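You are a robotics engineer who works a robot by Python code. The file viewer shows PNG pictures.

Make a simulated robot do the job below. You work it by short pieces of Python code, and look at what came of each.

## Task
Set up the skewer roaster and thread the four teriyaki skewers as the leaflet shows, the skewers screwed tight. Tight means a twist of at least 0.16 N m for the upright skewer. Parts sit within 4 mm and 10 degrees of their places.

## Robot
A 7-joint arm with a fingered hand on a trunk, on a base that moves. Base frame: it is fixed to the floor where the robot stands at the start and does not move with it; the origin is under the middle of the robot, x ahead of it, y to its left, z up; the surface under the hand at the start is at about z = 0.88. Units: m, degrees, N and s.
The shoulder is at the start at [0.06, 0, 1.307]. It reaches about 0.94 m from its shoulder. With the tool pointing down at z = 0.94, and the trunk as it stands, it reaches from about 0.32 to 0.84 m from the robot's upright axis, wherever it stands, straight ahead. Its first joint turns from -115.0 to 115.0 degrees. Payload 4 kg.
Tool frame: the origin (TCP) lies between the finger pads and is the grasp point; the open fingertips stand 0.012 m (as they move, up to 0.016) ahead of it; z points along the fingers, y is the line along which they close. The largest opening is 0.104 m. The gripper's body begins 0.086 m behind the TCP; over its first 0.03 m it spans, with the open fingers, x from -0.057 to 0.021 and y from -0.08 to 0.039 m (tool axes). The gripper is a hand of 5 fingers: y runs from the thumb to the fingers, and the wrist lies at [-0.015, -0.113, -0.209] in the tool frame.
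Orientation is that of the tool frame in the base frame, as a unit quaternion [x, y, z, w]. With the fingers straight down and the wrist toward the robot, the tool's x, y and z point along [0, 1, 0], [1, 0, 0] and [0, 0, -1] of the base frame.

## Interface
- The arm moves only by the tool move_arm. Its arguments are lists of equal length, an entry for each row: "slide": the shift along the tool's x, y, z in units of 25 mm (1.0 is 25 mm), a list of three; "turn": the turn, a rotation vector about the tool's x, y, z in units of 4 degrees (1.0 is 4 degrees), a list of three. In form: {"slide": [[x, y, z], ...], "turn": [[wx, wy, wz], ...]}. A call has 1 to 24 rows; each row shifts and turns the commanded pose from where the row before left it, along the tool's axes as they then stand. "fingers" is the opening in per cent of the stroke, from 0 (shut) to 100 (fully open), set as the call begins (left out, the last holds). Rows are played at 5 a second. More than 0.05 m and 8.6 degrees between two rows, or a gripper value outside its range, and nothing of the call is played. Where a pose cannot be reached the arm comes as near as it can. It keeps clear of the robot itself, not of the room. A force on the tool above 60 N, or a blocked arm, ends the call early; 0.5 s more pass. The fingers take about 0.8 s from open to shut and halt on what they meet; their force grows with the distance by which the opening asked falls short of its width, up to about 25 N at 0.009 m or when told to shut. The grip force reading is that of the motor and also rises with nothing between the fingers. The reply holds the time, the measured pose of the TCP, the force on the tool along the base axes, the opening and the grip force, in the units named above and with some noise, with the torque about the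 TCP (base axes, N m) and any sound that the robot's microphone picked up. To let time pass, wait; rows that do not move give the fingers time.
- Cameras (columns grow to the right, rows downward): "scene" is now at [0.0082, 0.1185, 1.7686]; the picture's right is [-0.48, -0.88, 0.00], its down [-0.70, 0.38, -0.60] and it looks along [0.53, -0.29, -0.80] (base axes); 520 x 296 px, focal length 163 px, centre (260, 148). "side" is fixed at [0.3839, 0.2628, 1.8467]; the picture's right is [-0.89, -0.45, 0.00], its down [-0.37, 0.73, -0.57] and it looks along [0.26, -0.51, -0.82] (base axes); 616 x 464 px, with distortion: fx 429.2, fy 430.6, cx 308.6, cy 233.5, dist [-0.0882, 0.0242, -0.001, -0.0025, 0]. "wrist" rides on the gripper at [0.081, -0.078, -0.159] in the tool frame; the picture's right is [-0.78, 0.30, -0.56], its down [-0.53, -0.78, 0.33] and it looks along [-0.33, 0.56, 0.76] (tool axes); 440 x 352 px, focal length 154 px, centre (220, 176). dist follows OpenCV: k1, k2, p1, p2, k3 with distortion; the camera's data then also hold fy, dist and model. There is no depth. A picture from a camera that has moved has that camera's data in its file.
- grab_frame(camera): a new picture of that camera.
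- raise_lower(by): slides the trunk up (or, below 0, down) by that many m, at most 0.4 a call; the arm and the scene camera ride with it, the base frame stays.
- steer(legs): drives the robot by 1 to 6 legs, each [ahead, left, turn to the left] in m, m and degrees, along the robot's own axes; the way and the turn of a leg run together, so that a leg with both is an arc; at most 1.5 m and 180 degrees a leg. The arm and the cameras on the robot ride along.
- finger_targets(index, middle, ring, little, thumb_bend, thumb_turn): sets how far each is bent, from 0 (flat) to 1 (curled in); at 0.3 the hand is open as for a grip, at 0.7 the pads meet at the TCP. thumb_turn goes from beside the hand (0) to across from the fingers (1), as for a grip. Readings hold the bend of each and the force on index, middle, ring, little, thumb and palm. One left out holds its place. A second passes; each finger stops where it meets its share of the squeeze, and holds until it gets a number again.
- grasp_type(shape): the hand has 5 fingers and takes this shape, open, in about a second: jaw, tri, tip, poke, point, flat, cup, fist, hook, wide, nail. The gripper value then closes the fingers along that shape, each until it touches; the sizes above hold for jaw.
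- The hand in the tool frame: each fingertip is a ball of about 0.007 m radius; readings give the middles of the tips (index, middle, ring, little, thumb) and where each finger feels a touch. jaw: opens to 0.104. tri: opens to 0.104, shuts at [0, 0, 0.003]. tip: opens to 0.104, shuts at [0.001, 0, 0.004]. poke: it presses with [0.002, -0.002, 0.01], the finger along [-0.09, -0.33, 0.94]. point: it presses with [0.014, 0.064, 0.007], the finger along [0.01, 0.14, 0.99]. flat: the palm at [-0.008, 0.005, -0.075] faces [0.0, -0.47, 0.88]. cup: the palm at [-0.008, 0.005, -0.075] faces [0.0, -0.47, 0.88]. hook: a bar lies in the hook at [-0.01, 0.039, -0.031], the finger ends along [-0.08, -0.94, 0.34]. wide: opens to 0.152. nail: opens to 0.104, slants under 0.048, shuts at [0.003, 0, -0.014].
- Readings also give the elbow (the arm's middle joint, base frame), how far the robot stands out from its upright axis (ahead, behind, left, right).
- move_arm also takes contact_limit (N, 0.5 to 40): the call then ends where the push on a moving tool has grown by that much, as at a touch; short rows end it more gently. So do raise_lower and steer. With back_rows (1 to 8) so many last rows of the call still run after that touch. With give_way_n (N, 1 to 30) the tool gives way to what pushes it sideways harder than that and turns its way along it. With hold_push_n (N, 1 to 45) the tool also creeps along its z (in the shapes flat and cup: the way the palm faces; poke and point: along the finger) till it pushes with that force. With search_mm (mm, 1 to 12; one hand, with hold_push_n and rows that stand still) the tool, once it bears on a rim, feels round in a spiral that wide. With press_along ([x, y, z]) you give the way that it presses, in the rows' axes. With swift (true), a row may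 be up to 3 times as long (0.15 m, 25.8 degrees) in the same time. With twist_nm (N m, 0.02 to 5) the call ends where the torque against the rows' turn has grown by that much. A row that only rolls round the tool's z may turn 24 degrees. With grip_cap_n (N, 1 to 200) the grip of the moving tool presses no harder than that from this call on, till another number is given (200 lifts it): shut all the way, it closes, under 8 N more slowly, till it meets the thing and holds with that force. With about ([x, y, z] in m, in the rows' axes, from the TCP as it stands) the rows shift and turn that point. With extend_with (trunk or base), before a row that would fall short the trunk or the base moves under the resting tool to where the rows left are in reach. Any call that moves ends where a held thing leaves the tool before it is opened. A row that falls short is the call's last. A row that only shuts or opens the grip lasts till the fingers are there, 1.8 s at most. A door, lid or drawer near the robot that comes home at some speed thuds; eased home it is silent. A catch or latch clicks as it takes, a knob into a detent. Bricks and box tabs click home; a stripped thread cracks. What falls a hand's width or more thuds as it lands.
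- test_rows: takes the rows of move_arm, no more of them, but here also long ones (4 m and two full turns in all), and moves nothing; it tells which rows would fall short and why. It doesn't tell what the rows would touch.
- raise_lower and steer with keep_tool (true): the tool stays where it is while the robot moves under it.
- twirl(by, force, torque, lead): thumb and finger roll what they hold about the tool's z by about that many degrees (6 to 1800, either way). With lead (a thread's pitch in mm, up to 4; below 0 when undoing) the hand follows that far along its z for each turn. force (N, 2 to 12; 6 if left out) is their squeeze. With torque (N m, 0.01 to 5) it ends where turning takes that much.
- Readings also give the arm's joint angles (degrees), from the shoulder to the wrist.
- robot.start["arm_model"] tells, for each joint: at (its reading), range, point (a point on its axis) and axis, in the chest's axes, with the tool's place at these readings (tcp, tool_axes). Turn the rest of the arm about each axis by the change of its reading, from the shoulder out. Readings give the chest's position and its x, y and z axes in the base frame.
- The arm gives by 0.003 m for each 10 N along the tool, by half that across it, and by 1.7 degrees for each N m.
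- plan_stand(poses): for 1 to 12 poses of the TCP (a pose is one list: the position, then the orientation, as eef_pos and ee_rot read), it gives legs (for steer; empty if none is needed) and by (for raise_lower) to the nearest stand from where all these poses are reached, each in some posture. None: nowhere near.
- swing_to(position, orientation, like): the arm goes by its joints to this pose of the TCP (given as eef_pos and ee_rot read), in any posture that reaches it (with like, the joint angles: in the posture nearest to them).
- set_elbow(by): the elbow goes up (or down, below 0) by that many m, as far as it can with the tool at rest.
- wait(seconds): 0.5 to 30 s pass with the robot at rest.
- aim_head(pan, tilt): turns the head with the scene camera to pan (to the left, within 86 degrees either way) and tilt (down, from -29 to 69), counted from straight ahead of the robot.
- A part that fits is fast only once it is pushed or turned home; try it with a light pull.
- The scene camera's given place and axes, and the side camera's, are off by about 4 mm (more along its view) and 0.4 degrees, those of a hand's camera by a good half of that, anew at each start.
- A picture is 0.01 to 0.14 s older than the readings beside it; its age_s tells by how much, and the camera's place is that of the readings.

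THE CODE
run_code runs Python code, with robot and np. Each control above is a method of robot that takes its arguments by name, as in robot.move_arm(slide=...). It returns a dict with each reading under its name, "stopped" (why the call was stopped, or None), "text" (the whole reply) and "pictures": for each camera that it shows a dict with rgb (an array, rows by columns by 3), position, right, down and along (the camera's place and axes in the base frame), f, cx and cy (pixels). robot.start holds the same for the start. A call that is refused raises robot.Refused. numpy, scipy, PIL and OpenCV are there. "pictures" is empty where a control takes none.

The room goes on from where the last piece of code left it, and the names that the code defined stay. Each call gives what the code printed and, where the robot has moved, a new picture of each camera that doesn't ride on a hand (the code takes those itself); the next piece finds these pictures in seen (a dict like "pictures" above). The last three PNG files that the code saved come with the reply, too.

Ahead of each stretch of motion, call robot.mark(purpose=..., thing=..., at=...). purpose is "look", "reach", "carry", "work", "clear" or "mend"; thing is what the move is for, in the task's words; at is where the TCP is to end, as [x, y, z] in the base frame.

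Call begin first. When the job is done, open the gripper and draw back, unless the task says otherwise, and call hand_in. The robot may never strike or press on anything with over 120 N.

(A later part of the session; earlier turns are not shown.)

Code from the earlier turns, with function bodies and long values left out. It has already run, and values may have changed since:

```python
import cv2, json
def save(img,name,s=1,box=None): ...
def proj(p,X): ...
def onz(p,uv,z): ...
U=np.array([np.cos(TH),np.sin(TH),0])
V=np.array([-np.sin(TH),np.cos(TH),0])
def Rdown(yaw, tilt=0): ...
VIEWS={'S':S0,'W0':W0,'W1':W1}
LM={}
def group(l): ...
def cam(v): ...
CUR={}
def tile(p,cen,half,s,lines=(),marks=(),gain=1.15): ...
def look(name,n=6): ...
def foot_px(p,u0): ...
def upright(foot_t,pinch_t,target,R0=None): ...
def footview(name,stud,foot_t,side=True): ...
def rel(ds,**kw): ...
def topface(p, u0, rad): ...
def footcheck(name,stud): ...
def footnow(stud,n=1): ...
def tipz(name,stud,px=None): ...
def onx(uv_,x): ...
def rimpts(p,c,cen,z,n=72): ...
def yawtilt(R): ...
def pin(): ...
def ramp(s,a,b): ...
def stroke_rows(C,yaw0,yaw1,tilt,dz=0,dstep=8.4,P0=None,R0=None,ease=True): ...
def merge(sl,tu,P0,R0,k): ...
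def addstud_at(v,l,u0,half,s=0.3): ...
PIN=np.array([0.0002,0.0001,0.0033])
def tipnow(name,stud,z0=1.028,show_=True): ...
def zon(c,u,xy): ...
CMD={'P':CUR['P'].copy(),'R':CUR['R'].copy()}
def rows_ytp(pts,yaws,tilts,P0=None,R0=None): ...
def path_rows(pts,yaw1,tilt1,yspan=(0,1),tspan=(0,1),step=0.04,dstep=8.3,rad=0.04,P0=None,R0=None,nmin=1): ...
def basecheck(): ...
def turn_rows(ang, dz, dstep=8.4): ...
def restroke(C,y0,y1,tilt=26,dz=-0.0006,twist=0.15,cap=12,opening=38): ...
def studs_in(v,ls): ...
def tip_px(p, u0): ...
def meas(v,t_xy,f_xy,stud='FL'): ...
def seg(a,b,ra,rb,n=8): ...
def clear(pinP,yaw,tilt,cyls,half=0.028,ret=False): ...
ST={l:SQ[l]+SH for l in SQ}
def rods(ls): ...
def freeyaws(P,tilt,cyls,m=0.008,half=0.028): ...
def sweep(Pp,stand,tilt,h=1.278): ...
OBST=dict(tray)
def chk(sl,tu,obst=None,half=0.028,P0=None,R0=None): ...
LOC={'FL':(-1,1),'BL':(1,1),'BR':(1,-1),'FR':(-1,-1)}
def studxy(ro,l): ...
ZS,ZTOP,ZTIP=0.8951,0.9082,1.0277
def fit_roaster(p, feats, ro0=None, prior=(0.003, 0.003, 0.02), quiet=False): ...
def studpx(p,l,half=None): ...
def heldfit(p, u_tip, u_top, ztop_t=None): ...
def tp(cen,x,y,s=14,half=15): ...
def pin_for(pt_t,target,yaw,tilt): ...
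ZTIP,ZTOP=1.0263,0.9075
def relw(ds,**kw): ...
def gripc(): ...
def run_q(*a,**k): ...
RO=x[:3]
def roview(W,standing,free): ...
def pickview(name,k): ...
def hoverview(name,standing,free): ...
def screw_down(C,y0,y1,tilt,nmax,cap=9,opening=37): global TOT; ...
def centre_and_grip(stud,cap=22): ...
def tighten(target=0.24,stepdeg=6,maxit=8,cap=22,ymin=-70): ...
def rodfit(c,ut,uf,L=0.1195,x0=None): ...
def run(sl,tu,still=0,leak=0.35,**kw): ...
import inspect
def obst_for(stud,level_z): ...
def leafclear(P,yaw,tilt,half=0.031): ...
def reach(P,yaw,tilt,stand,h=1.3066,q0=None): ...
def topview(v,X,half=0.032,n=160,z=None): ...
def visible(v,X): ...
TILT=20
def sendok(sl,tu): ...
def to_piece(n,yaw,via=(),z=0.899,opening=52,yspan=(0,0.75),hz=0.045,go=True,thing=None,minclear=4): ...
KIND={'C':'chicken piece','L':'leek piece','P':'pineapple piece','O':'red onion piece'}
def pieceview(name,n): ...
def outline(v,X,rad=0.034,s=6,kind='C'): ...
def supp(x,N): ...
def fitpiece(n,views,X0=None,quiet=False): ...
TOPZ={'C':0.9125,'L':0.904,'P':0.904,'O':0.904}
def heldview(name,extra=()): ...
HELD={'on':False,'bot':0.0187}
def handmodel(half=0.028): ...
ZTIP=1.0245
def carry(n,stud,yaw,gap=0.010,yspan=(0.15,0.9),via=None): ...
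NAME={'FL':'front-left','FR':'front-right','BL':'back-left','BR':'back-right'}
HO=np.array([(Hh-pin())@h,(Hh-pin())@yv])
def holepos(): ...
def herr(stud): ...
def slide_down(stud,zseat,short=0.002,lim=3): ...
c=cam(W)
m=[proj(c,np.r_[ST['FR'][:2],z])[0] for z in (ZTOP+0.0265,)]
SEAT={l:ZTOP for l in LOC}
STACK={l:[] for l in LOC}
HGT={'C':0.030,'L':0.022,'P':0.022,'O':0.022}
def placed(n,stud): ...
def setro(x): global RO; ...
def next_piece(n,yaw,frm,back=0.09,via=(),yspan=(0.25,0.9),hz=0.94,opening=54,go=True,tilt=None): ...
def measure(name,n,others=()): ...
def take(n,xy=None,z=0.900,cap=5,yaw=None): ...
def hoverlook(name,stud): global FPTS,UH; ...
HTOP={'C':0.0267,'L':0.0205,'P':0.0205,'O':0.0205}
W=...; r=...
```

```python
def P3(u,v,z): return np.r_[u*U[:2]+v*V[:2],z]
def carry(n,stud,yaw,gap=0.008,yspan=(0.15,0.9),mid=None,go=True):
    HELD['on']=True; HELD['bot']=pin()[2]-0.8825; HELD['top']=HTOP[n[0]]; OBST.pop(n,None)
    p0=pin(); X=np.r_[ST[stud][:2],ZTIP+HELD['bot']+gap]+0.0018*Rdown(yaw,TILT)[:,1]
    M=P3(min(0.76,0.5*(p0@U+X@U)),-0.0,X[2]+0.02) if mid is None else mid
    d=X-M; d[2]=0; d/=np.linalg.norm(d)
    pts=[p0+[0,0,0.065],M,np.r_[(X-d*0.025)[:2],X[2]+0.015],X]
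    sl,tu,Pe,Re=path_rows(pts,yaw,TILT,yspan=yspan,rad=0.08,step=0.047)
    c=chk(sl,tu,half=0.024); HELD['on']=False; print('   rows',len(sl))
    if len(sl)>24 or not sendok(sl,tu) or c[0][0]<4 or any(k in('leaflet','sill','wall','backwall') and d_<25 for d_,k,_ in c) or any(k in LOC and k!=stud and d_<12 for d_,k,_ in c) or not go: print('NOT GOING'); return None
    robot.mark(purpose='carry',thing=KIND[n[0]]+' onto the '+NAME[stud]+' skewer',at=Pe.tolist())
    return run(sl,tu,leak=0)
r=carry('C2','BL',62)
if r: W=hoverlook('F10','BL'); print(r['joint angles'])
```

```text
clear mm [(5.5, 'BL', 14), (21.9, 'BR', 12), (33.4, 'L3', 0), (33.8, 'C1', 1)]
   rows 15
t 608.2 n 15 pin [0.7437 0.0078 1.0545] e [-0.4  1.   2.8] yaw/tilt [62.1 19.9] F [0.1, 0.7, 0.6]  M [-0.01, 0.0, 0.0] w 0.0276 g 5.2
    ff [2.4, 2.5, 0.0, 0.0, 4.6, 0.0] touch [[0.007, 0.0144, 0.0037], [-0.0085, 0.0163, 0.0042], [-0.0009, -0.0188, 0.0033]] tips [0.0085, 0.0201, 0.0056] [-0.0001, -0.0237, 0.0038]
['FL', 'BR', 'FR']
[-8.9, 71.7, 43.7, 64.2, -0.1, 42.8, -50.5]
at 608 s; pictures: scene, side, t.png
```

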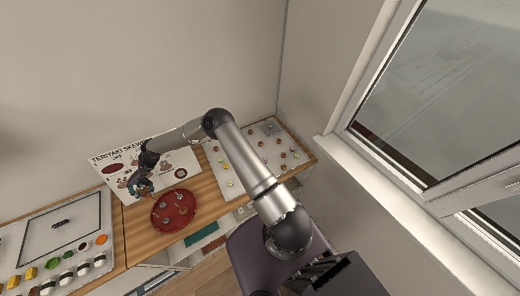

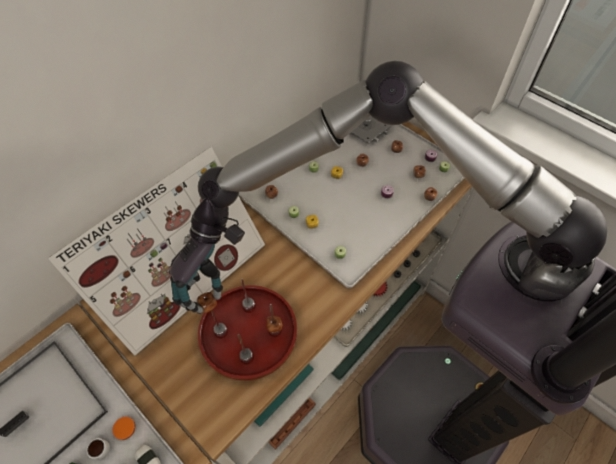

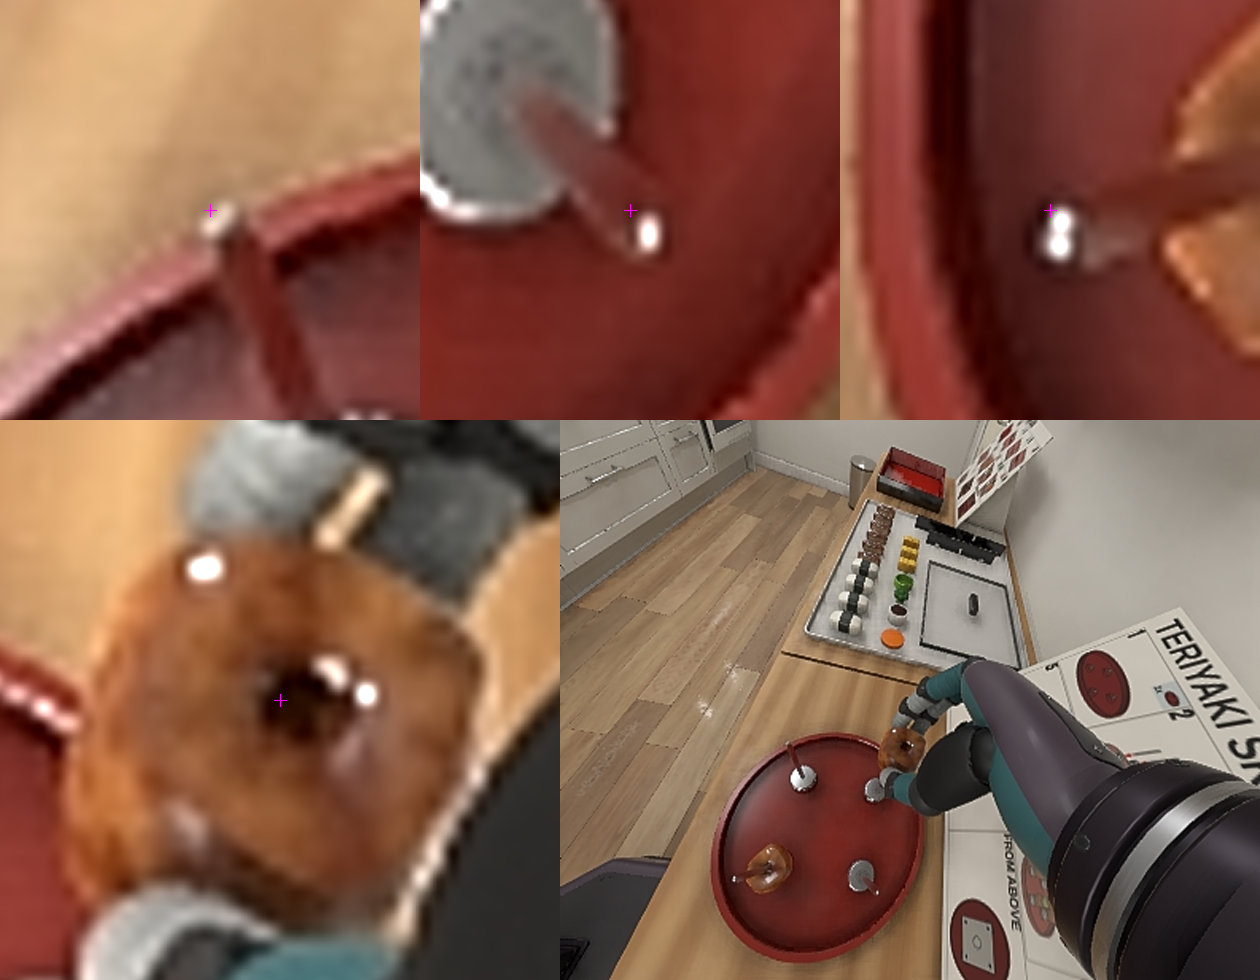

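```python
def herr(stud):
    e=np.r_[TGT,0]-holepos(); e[2]=0; return e
def aim(W,stud,tips,hole):
    global TGT,HO
    feats=[(l,ZTIP,tp(FPTS[l],*t),0.4) for l,t in tips.items()]
    x=fit_roaster(W,feats,prior=(0.004,0.004,0.01)); TGT=studxy(x,stud)
    Hh=onz(cam(W),[UH+(np.array(hole)-280)/14],pin()[2]+HELD['top']-HELD['bot'])[0]; h=np.cross(CUR['R'][:,1],[0,0,-1.])
    HO=np.array([(Hh-pin())@h,(Hh-pin())@CUR['R'][:,1]]); print('target-map mm',((TGT-ST[stud][:2])*1000).round(1),'hole h,y',(HO*1000).round(1),'err',(herr(stud)*1000).round(1)[:2])
def thread(n,stud,short=0.001,lim=3):
    zs=SEAT[stud]; robot.mark(purpose='carry',thing=KIND[n[0]]+' onto the '+NAME[stud]+' skewer',at=[TGT[0],TGT[1],zs+HELD['bot']+0.003])
    gap=pin()[2]-HELD['bot']-ZTIP; e=herr(stud)
    if np.linalg.norm(e)>0.001:
        r=relw([e+[0,0,-max(0,gap-0.004)]],leak=0,contact_limit=2.5); e=herr(stud); print('   err mm',(e*1000).round(1)[:2])
        if r['stopped']: return None
        if np.linalg.norm(e)>0.002:
            r=relw([e],leak=0,contact_limit=2.5); e=herr(stud); print('   err mm',(e*1000).round(1)[:2])
    dz=pin()[2]-HELD['bot']-zs-short; k=max(1,int(np.ceil((dz-0.003)/0.015)))
    r=relw([e+[0,0,-0.003]]+[[0,0,-(dz-0.003)/k]]*k,leak=0,contact_limit=lim)
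    ab=pin()[2]-HELD['bot']-zs; print('   err mm',(herr(stud)*1000).round(1)[:2],'above seat',round(ab*1000,1))
    if ab>0.007 or r.get('touch') is None: print('NOT DOWN'); return None
    robot.mark(purpose='clear',thing=KIND[n[0]]+' on the '+NAME[stud]+' skewer',at=CUR['P'].tolist())
    r=run([[0,0,0]],[[0,0,0]],fingers=50,leak=0); placed(n,stud); return r
def afterlook(name,stud):
    W=look(name); m=[proj(cam(W),np.r_[TGT,SEAT[stud]-0.003])[0]]
    save(np.hstack([cv2.resize(W['rgb'],(750,600),interpolation=cv2.INTER_CUBIC),tile(W,m[0],30,10,marks=m,gain=1.5)]),'u.png')
aim(W,'BL',{'FL':(222,220),'BR':(228,232),'FR':(220,230)},(303,283))
# clearance of the way down
sl=[(CMD['R'].T@np.array([0,0,-0.032])/0.025).tolist()]*4; chk(sl,[[0,0,0]]*4,{k:v for k,v in OBST.items() if k!='BLf'},half=0.033)
r=thread('C2','BL'); afterlook('F11','BL')
```

```text
roaster [ 0.6885 -0.0268 -0.2866  0.0004] deg -16.42 res [-0.   0.3 -0.5 -0.2  0.3  0.   0.3 -0.4 -0.1  0.5]
target-map mm [ 1.1 -1.5] hole h,y [-2.  -1.2] err [-0.5 -2.1]
   clear mm [(9.5, 'BL', 3), (22.5, 'BR', 3), (38.9, 'BRf', 3), (61.2, 'leaflet', 3)]
t 609.0 n 1 pin [0.744  0.0052 1.0469] e [0.4 0.5 2. ] yaw/tilt [62.1 19.9] F [-0.8, 0.3, -1.1]  M [-0.04, 0.02, -0.01] w 0.0276 g 4.8
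    ff [2.4, 2.5, 0.0, 0.1, 4.5, 0.1] touch [[0.0062, 0.0152, 0.0037], [-0.0081, 0.0164, 0.0043], [-0.0011, -0.0187, 0.003]] tips [0.0085, 0.0201, 0.0056] [-0.0001, -0.0237, 0.0038]
   err mm [-0.8  0.5]
t 614.3 n 9 pin [0.743  0.0063 0.928 ] e [0.2 1.2 2.3] yaw/tilt [62.  19.8] F [-2.2, 1.1, 1.1]  M [-0.03, -0.01, 0.01] w 0.0308 g 4.8
    ff [2.9, 2.6, 0.0, 0.0, 4.9, 0.0] touch [[0.007, 0.0147, 0.0035], [-0.0076, 0.0164, 0.0044], [-0.001, -0.0193, 0.0025]] tips [0.0086, 0.0199, 0.0038] [0.0004, -0.0234, 0.0032]
   err mm [ 0.2 -0.6] above seat 1.3
t 616.0 n 1 pin [0.7433 0.0052 0.9266] e [0.5 0.1 0.9] yaw/tilt [62. 20.] F [-0.3, 0.2, 0.2] [-0.45, 0.28, 0.29] M [-0.03, -0.02, -0.01] w 0.0515 g 0.0
at 616 s; pictures: scene, side, u.png
```

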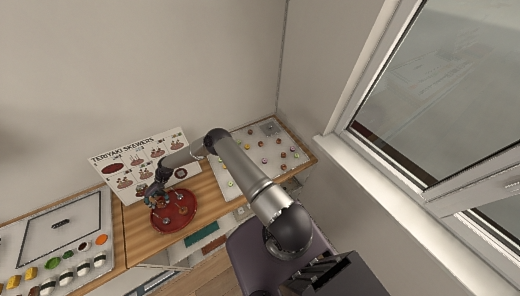

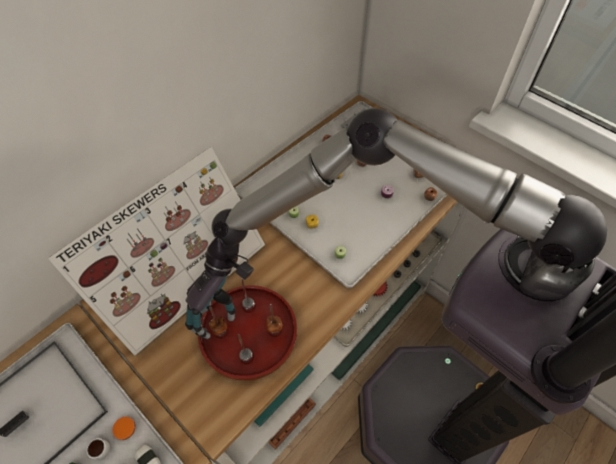

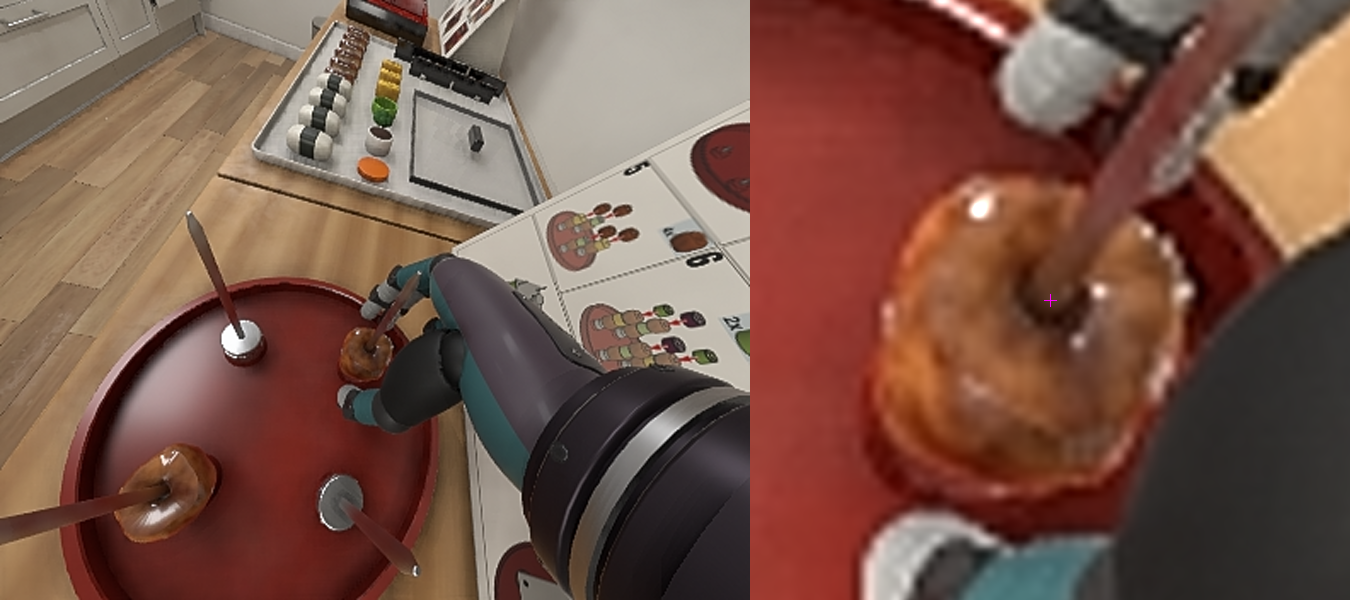

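```python
def next_piece(n,yaw,frm,back=0.09,via=None,yspan=None,hz=0.94,opening=54,go=True,xy=None):
    p0=pin(); zt=-CUR['R'][:,2]; X=np.r_[LM[n][:2] if xy is None else xy,hz]+0.0018*Rdown(yaw,TILT)[:,1]
    if via is None:
        if frm in('BL','FL'):
            b=p0+zt*((1.062-p0[2])/zt[2]); first=[b]; via=[P3(min(0.76,0.5*(p0@U+X@U)),0.02,1.068)]; ys=(0.3,0.92)
        else:
            first=[p0+zt*back]; via=[P3(min(0.78,0.5*(first[0]@U+X@U)),-0.05,max(1.0,first[0][2]))] if X@U>0.8 else []; ys=(0.25,0.9)
    else: first=[]; ys=(0.3,0.92)
    pts=first+list(via)+[X+[0,0,0.045]+(p0-X)*[1,1,0]*0.05,X]
    sl,tu,Pe,Re=path_rows(pts,yaw,TILT,yspan=yspan or ys,rad=0.05,step=0.048)
    c=chk(sl,tu,{k:v for k,v in OBST.items() if k!=frm+'f'},half=0.035); print('   rows',len(sl))
    bad=c[0][0]<6 or any(k in('leaflet','sill','wall','backwall') and d_<25 for d_,k,_ in c) or any(k in LOC and i>3 and d_<14 for d_,k,i in c)
    if len(sl)>24 or not sendok(sl,tu) or bad or not go: print('NOT GOING'); return None
    robot.mark(purpose='reach',thing=KIND[n[0]],at=Pe.tolist())
    return run(sl,tu,fingers=opening,leak=0)
r=next_piece('C1',-35,'BL')
if r: x=measure('F12','C1',['F1b','F2']); print(r['joint angles'])
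```

```text
clear mm [(9.7, 'BL', 0), (19.5, 'leaflet', 14), (21.3, 'C1', 20), (24.3, 'BR', 0)]
   rows 21
NOT GOING
at 616 s; pictures: scene, side
```

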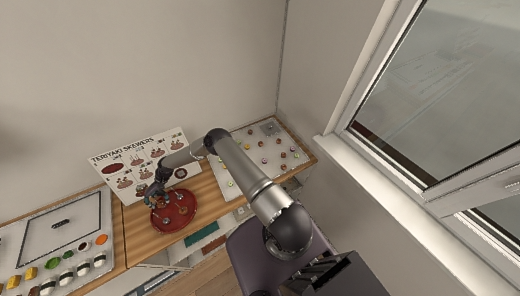

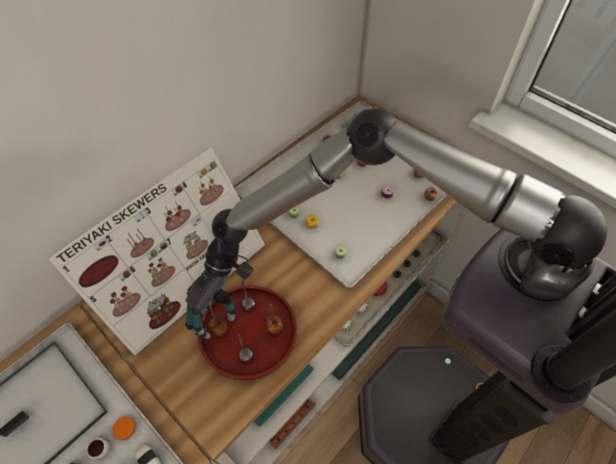

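```python
src=inspect.getsource(chk)
old="dl=((0.812+(X[:,2]-0.883)*0.553-u_)*0.875-rr)[(v_>-0.03)&(v_<0.44)&(X[:,2]<1.17)]"
assert old in src
exec(src.replace(old,"dl=np.sqrt(np.maximum((0.812+(X[:,2]-0.883)*0.553-u_)*0.875,0)**2+np.maximum(-0.014-v_,0)**2+np.maximum(X[:,2]-1.147,0)**2)-rr"),globals())
def next_piece(n,yaw,frm,back=0.09,via=None,yspan=None,hz=0.94,opening=54,go=True,xy=None):
    p0=pin(); zt=-CUR['R'][:,2]; X=np.r_[LM[n][:2] if xy is None else xy,hz]+0.0018*Rdown(yaw,TILT)[:,1]
    if via is None:
        if frm in('BL','FL'):
            b=p0+zt*((1.066-p0[2])/zt[2]); first=[b]; via=[P3(min(0.76,0.5*(p0@U+X@U)),-0.05 if X@U>0.8 else 0.03,1.068)]; ys=(0.2,0.95)
        else:
            first=[p0+zt*back]; via=[P3(min(0.78,0.5*(first[0]@U+X@U)),-0.06,max(1.0,first[0][2]))] if X@U>0.8 else []; ys=(0.22,0.92)
    else: first=[]; ys=(0.25,0.92)
    pts=first+list(via)+[X+[0,0,0.045]+(p0-X)*[1,1,0]*0.05,X]
    sl,tu,Pe,Re=path_rows(pts,yaw,TILT,yspan=yspan or ys,rad=0.05,step=0.048)
    c=chk(sl,tu,{k:v for k,v in OBST.items() if k!=frm+'f'},half=0.035); print('   rows',len(sl))
    bad=c[0][0]<6 or any(k in('leaflet','sill','wall','backwall') and d_<25 for d_,k,_ in c) or any(k in LOC and i>3 and d_<14 for d_,k,i in c)
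    if len(sl)>24 or not sendok(sl,tu) or bad or not go: print('NOT GOING'); return None
    robot.mark(purpose='reach',thing=KIND[n[0]],at=Pe.tolist())
    return run(sl,tu,fingers=opening,leak=0)
r=next_piece('C1',-35,'BL')
if r: x=measure('F12','C1',['F1b','F2']); print(r['joint angles'])
```

```text
clear mm [(9.9, 'BL', 0), (21.3, 'C1', 17), (24.3, 'BR', 0), (37.5, 'BRf', 0)]
   rows 18
t 620.4 n 18 pin [ 0.8476 -0.4197  0.9411] e [ 0.8 -0.4  1.1] yaw/tilt [-35.   20.2] F [0.0, 0.9, 0.7]  M [0.0, -0.03, 0.01] w 0.0547 g 0.0
C1 xy [ 0.8466 -0.4177] top 0.9078 w [35.4 34.8] yaw -34 p,q [2.5 3.5] {'F12': 0.7, 'F1b': 0.7, 'F2': 1.2}
   shift mm [1.4 0.6]
[9.3, 72.9, 15.6, 72.2, 31.1, -6.1, -18.5]
at 620 s; pictures: scene, side, t.png
```

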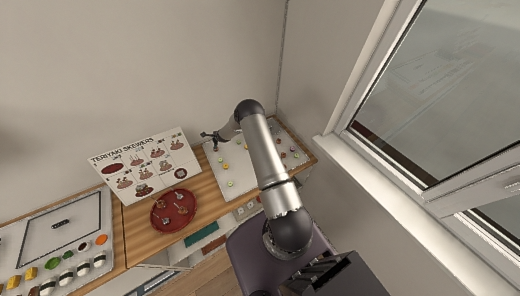

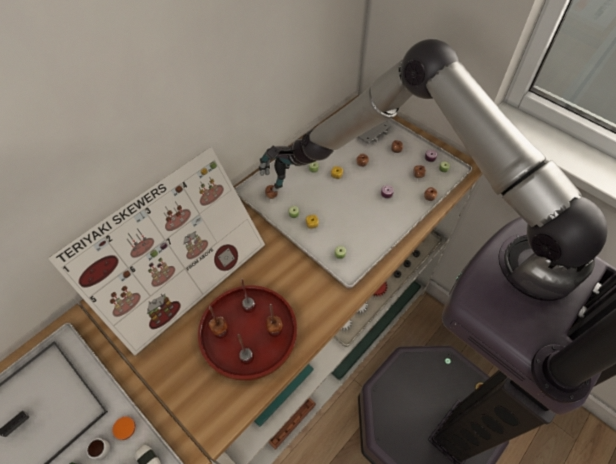

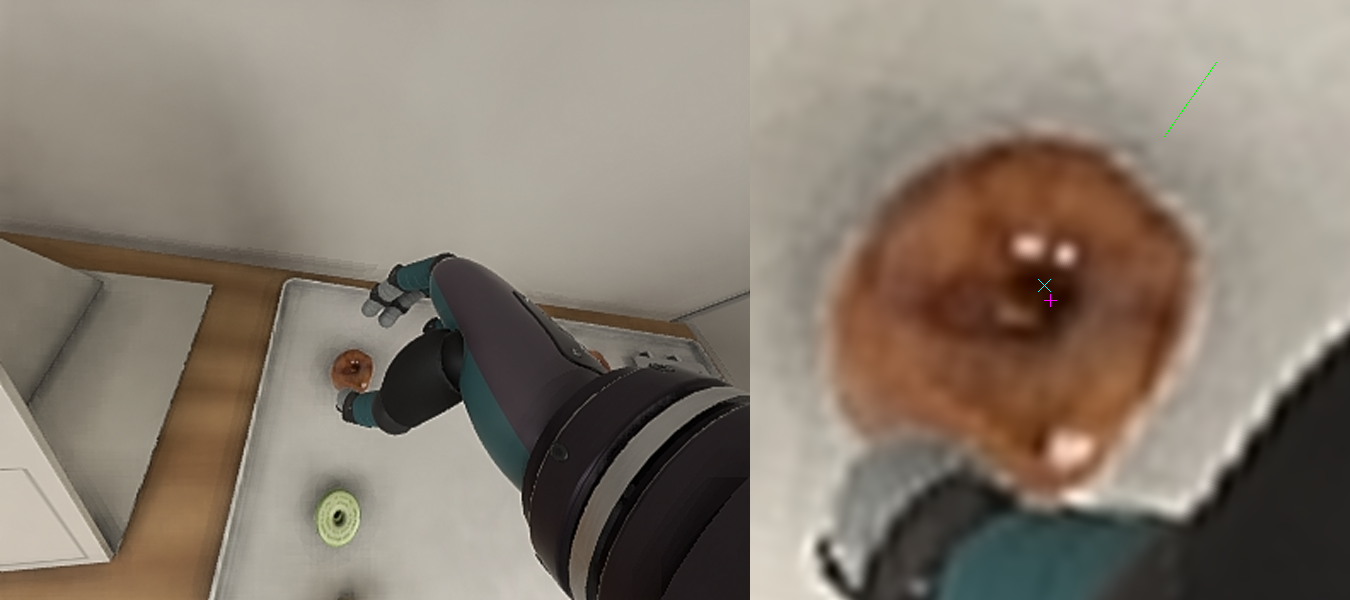

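```python
r=take('C1',(0.8461,-0.4175))
if r:
    r=carry('C1','BR',-22,mid=P3(0.78,-0.06,1.05))
    if r: W=hoverlook('F13','BR'); print(r['joint angles'])
```

```text
clear mm [(34.6, 'L2', 3), (69.8, 'backwall', 0), (76.6, 'L3', 3), (76.8, 'leaflet', 3)]
t 621.7 n 4 pin [ 0.8468 -0.4187  0.9028] e [-0.2 -0.4  2.8] yaw/tilt [-34.8  20.2] F [0.2, -0.5, 0.4]  M [0.0, -0.03, 0.01] w 0.0547 g 0.1
   off h,y,z 0.6 0.6 -2.8
t 623.6 n 1 pin [ 0.8468 -0.4188  0.9027] e [-0.2 -0.5  2.7] yaw/tilt [-35.   20.2] F [0.4, 0.1, 0.2] [-0.01, -0.02, -0.06] M [-0.03, 0.01, -0.02] w 0.0299 g 5.3
    ff [1.7, 2.4, 0.0, 0.0, 4.2, 0.0] touch [[0.0059, 0.0154, 0.003], [-0.0085, 0.0159, 0.0034], [-0.0008, -0.0189, 0.0017]] tips [0.0087, 0.021, 0.0037] [0.0002, -0.0241, 0.0031]
   clear mm [(5.5, 'BR', 11), (41.3, 'L2', 0), (61.8, 'FR', 11), (65.9, 'leaflet', 4)]
   rows 12
t 626.6 n 12 pin [ 0.7202 -0.0835  1.0548] e [ 0.6 -1.7  2.1] yaw/tilt [-22.  20.] F [0.2, -0.4, -0.7]  M [0.03, 0.01, -0.02] w 0.0304 g 4.9
    ff [2.0, 2.6, 0.0, 0.1, 4.3, 0.0] touch [[0.0056, 0.0152, 0.0028], [-0.0081, 0.0164, 0.004], [-0.0006, -0.019, 0.0019]] tips [0.0087, 0.021, 0.0037] [0.0002, -0.0241, 0.0031]
['FL', 'BL', 'FR']
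[-18.4, 48.2, 24.1, 106.1, 56.9, -27.6, -23.8]
at 627 s; pictures: scene, side, t.png
```

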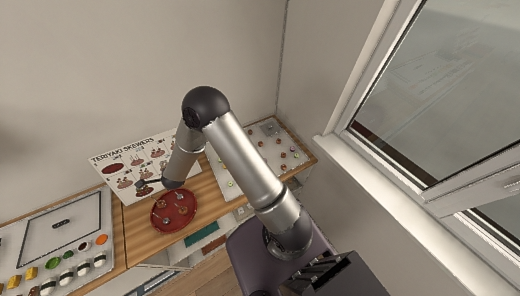

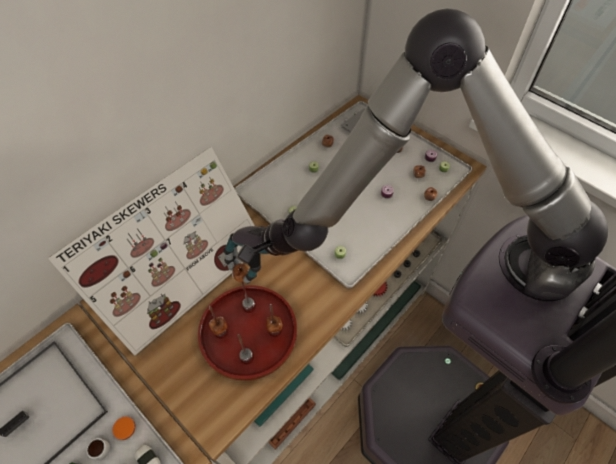

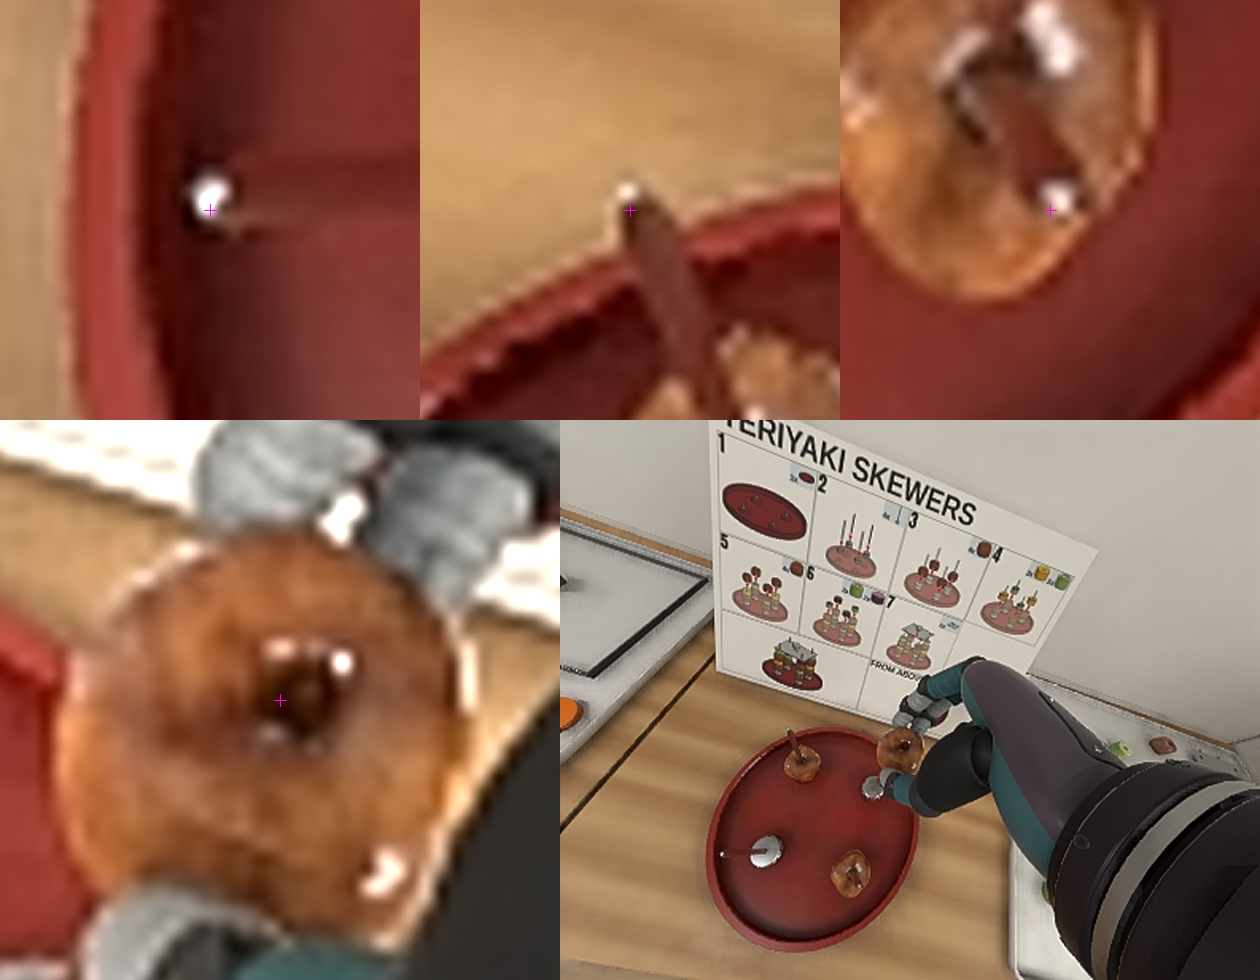

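```python
aim(W,'BR',{'FL':(212,196),'BL':(212,200),'FR':(215,200)},(298,278))
r=thread('C1','BR'); afterlook('F14','BR')
if r:
    r=next_piece('C5',-84,'BR',via=[pin()-CUR['R'][:,2]*0.09,P3(0.76,-0.05,1.0)])
    if r: x=measure('F15','C5',['F1b','F2']); print(r['joint angles'])
```

```text
roaster [ 0.6882 -0.0255 -0.2856  0.0003] deg -16.37 res [ 0.3  0.2  0.1  0.2 -0.5 -0.3  0.2 -0.  -0.   0.5]
target-map mm [ 0.7 -0.2] hole h,y [-1.4 -1. ] err [-0.1  3.1]
t 627.5 n 1 pin [ 0.7195 -0.0796  1.0488] e [-0.  -0.9  2.2] yaw/tilt [-22.   20.1] F [0.5, 0.4, -0.6]  M [0.01, 0.04, -0.03] w 0.0302 g 4.8
    ff [1.8, 2.6, 0.1, 0.0, 4.2, 0.0] touch [[0.0055, 0.0162, 0.0035], [-0.0086, 0.0162, 0.0033], [-0.0012, -0.0191, 0.0021]] tips [0.0087, 0.021, 0.0037] [0.0002, -0.0241, 0.0031]
   err mm [ 0.6 -0.8]
t 632.9 n 9 pin [ 0.7201 -0.0823  0.9279] e [-0.  -2.8  1.4] yaw/tilt [-21.8  20.1] F [-0.3, 2.3, 0.2]  M [0.0, -0.02, -0.01] w 0.0312 g 5.1
    ff [2.1, 2.0, 0.0, 0.0, 4.8, 0.1] touch [[0.0058, 0.016, 0.0032], [-0.0065, 0.0166, 0.004], [-0.0013, -0.0196, 0.0018]] tips [0.0087, 0.021, 0.0037] [0.0011, -0.0241, 0.0035]
   err mm [0.  1.9] above seat 0.2
t 634.5 n 1 pin [ 0.7195 -0.0819  0.927 ] e [-0.6 -2.4  0.5] yaw/tilt [-22.   20.2] F [0.9, 0.8, -0.2] [-0.02, 0.6, 0.25] M [0.02, 0.04, 0.04] w 0.0522 g 0.1
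   clear mm [(8.7, 'BR', 0), (21.3, 'C5', 15), (24.5, 'FRf', 0), (28.2, 'FR', 0)]
   rows 16
t 638.4 n 16 pin [ 0.7905 -0.6875  0.9386] e [ 1.7 -1.8 -1.4] yaw/tilt [-83.9  20.2] F [-0.4, 0.0, -0.7]  M [-0.02, 0.04, 0.0] w 0.0554 g 0.1
C5 xy [ 0.7905 -0.6856] top 0.9079 w [33.9 33. ] yaw -85 p,q [2.9 5.1] {'F15': 0.8, 'F1b': 1.3, 'F2': 1.1}
   shift mm [ 2.  -1.6]
[17.9, 78.8, 6.6, 55.4, 104.7, -21.7, -59.6]
at 638 s; pictures: scene, side, u.png, t.png
```

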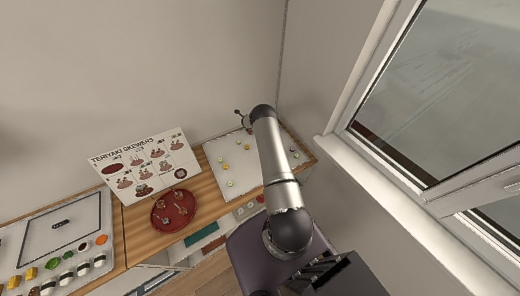

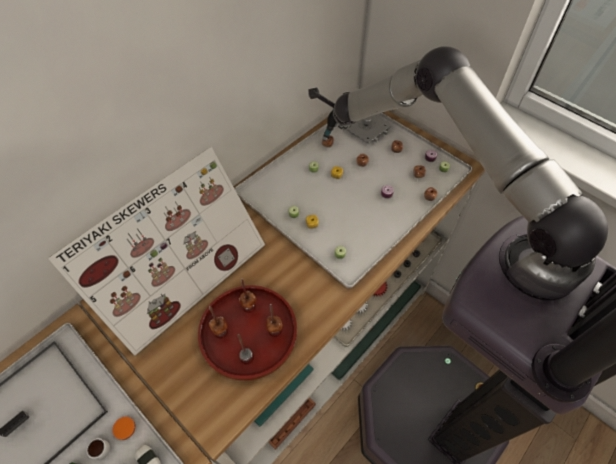

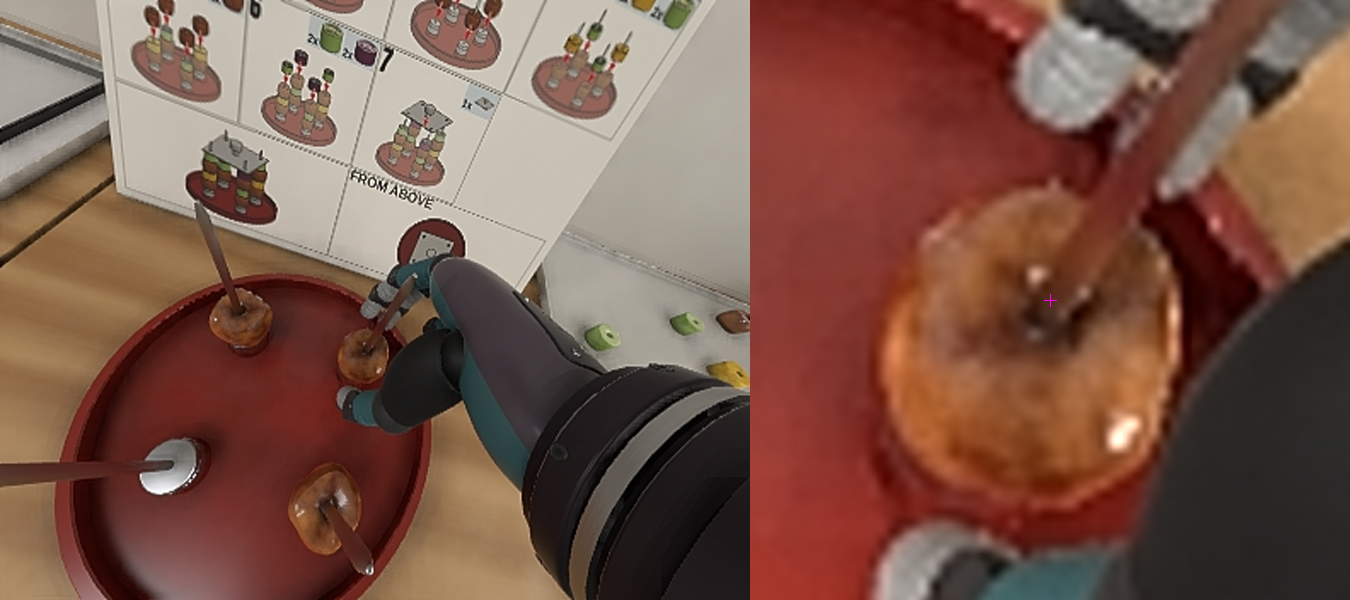

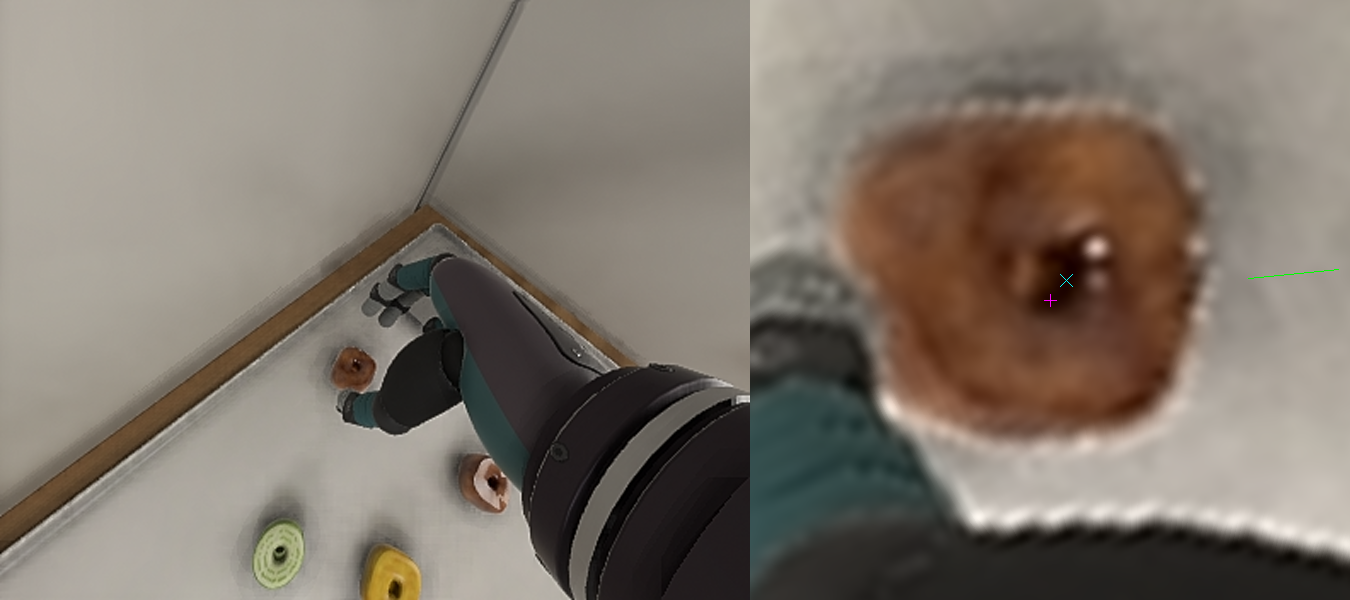

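```python
OBST['knob']=(0.71,-0.82,0.94,0.016); OBST['plate']=(0.71,-0.82,0.898,0.078)
def downclear(stud,yaw,z,half=0.034):
    o={k:v for k,v in OBST.items() if k[:2] in LOC and k[:2]!=stud}
    return min((clear(np.r_[ST[stud][:2],zz],yaw,TILT,o,half) for zz in np.linspace(z,1.04,8)),key=lambda t:t[0])
for y in (-60,-70,-80,-90,-100): d=downclear('FL',y,0.926); print(y,round(d[0]*1000,1),d[1])
r=take('C5',(0.7908,-0.6853))
if r:
    r=carry('C5','FL',-80,mid=P3(0.72,0.0,1.07))
    if r: W=hoverlook('F16','FL'); print(r['joint angles'])
```

```text
-60 11.2 FRf
-70 17.2 FRf
-80 14.0 FRf
-90 13.9 FRf
-100 16.8 FRf
   clear mm [(28.0, 'plate', 3), (57.6, 'C4', 3), (57.7, 'L3', 3), (68.3, 'P2', 3)]
t 640.3 n 4 pin [ 0.7908 -0.6862  0.9012] e [ 1.2 -0.6  1.2] yaw/tilt [-83.9  20.2] F [-0.9, -0.1, 0.0]  M [0.01, 0.01, -0.03] w 0.0554 g 0.1
   off h,y,z 0.1 0.9 -1.2
t 642.0 n 1 pin [ 0.7908 -0.6859  0.9011] e [ 1.2 -0.3  1.1] yaw/tilt [-83.9  20.2] F [0.1, -0.5, 1.0] [0.02, -0.08, -0.01] M [0.02, 0.03, 0.0] w 0.0288 g 3.4
    ff [1.3, 2.6, 0.1, 0.0, 3.4, 0.1] touch [[0.0055, 0.0149, 0.0023], [-0.0071, 0.0161, 0.005], [-0.0006, -0.0191, 0.0028]] tips [0.0079, 0.0198, 0.0031] [-0.001, -0.0252, 0.0021]
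   clear mm [(5.5, 'FL', 18), (28.3, 'FR', 16), (31.4, 'plate', 0), (37.6, 'BR', 15)]
   rows 19
t 646.4 n 19 pin [0.6543 0.0305 1.0528] e [-2.9  1.8  1.7] yaw/tilt [-80.2  20.1] F [-0.7, -0.4, -0.6]  M [0.03, 0.0, 0.0] w 0.0282 g 4.7
    ff [2.0, 3.3, 0.1, 0.1, 5.0, 0.0] touch [[0.006, 0.0137, 0.0028], [-0.0074, 0.015, 0.0037], [-0.0014, -0.0194, 0.0031]] tips [0.009, 0.0183, 0.0042] [0.0006, -0.0252, 0.0031]
['BL', 'BR', 'FR']
[-52.4, 57.8, 19.5, 80.8, 118.6, -72.1, -10.1]
at 646 s; pictures: scene, side, t.png
```

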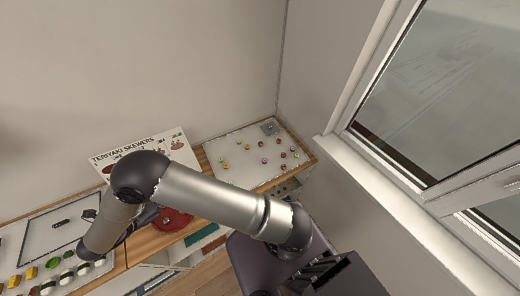

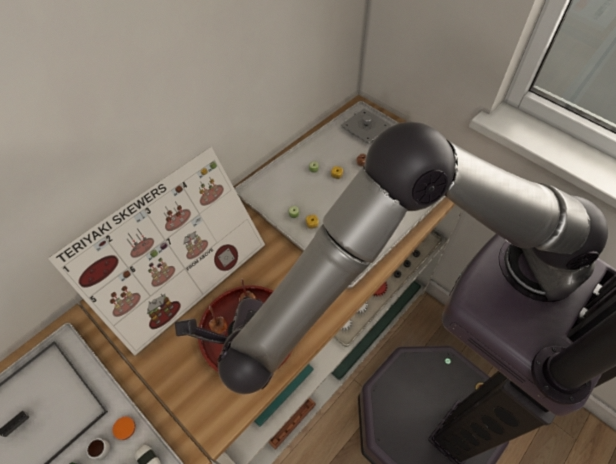

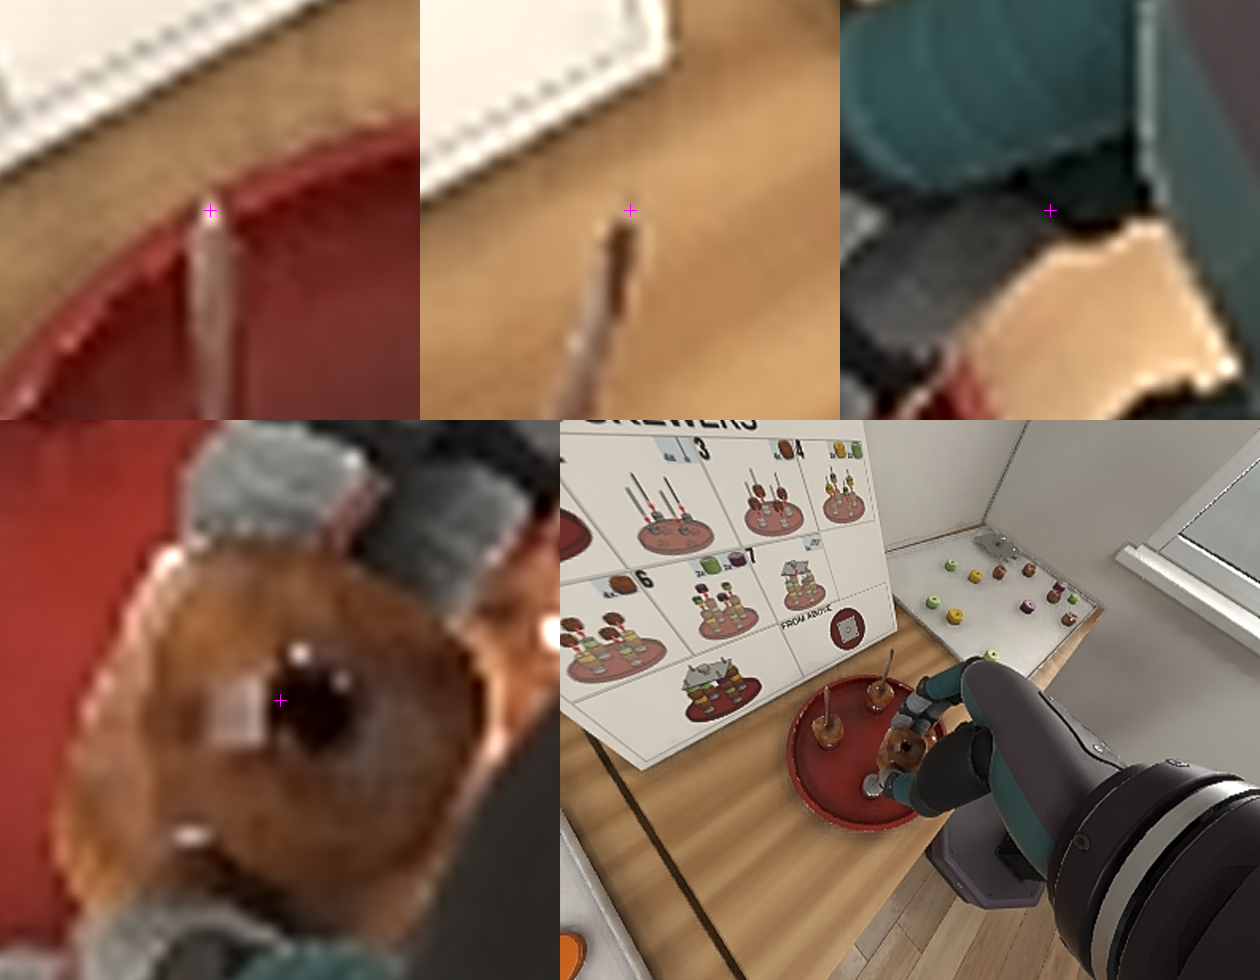

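```python
aim(W,'FL',{'BL':(209,210),'BR':(205,218)},(308,287))
r=thread('C5','FL'); afterlook('F17','FL')
# leaflet, flattened from two near views
def leafview(v,s=2400):
    c=cam(v); bl,br,tl=LM['lf_bl'],LM['lf_br'],LM['lf_tl']; w=int(np.linalg.norm(br-bl)*s); h=int(np.linalg.norm(tl-bl)*s)
    a,b=np.meshgrid(np.linspace(0,1,w),np.linspace(1,0,h)); Pw=bl+a.reshape(-1,1)*(br-bl)+b.reshape(-1,1)*(tl-bl); u=proj(c,Pw).astype(np.float32)
    return np.clip(cv2.remap(VIEWS[v]['f32'],u[:,0].reshape(h,w),u[:,1].reshape(h,w),cv2.INTER_CUBIC)*1.15,0,255).astype(np.uint8)
save(leafview('F14',3600),'t.png')
```

```text
roaster [ 0.6875 -0.0248 -0.2867 -0.0002] deg -16.43 res [-0.4  0.5  0.6 -0.9  0.   0.1 -0.2 -0.3]
target-map mm [0.2 0.5] hole h,y [-2.5 -1.4] err [ 5.4 -0.5]
t 647.6 n 1 pin [0.6615 0.0297 1.0482] e [-1.1  1.5  2.8] yaw/tilt [-80.1  20.1] F [-0.2, -0.1, -0.2]  M [-0.02, 0.0, 0.0] w 0.0282 g 4.9
    ff [1.9, 3.4, 0.0, 0.0, 4.9, 0.0] touch [[0.0064, 0.0132, 0.0029], [-0.0076, 0.0158, 0.0034], [-0.0008, -0.0188, 0.0031]] tips [0.009, 0.0183, 0.0042] [0.0006, -0.0252, 0.0031]
   err mm [-1.8  0.3]
t 653.2 n 9 pin [0.6613 0.0294 0.9274] e [0.6 0.8 3.1] yaw/tilt [-80.1  20.1] F [0.0, 0.0, 0.1]  M [-0.02, 0.06, 0.01] w 0.0289 g 4.4
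    ff [2.2, 3.3, 0.0, 0.0, 5.3, 0.1] touch [[0.0057, 0.0139, 0.0028], [-0.0078, 0.0155, 0.0052], [-0.0007, -0.0188, 0.0021]] tips [0.009, 0.0183, 0.0042] [0.0001, -0.0237, 0.0025]
   err mm [-1.6  0.6] above seat 1.3
t 654.7 n 1 pin [0.6617 0.0293 0.9262] e [1.  0.7 1.9] yaw/tilt [-80.1  20.1] F [0.5, 0.3, 0.3] [-0.16, 0.29, 0.49] M [-0.02, 0.0, 0.0] w 0.0519 g 0.2
at 655 s; pictures: scene, side, u.png, t.png
```

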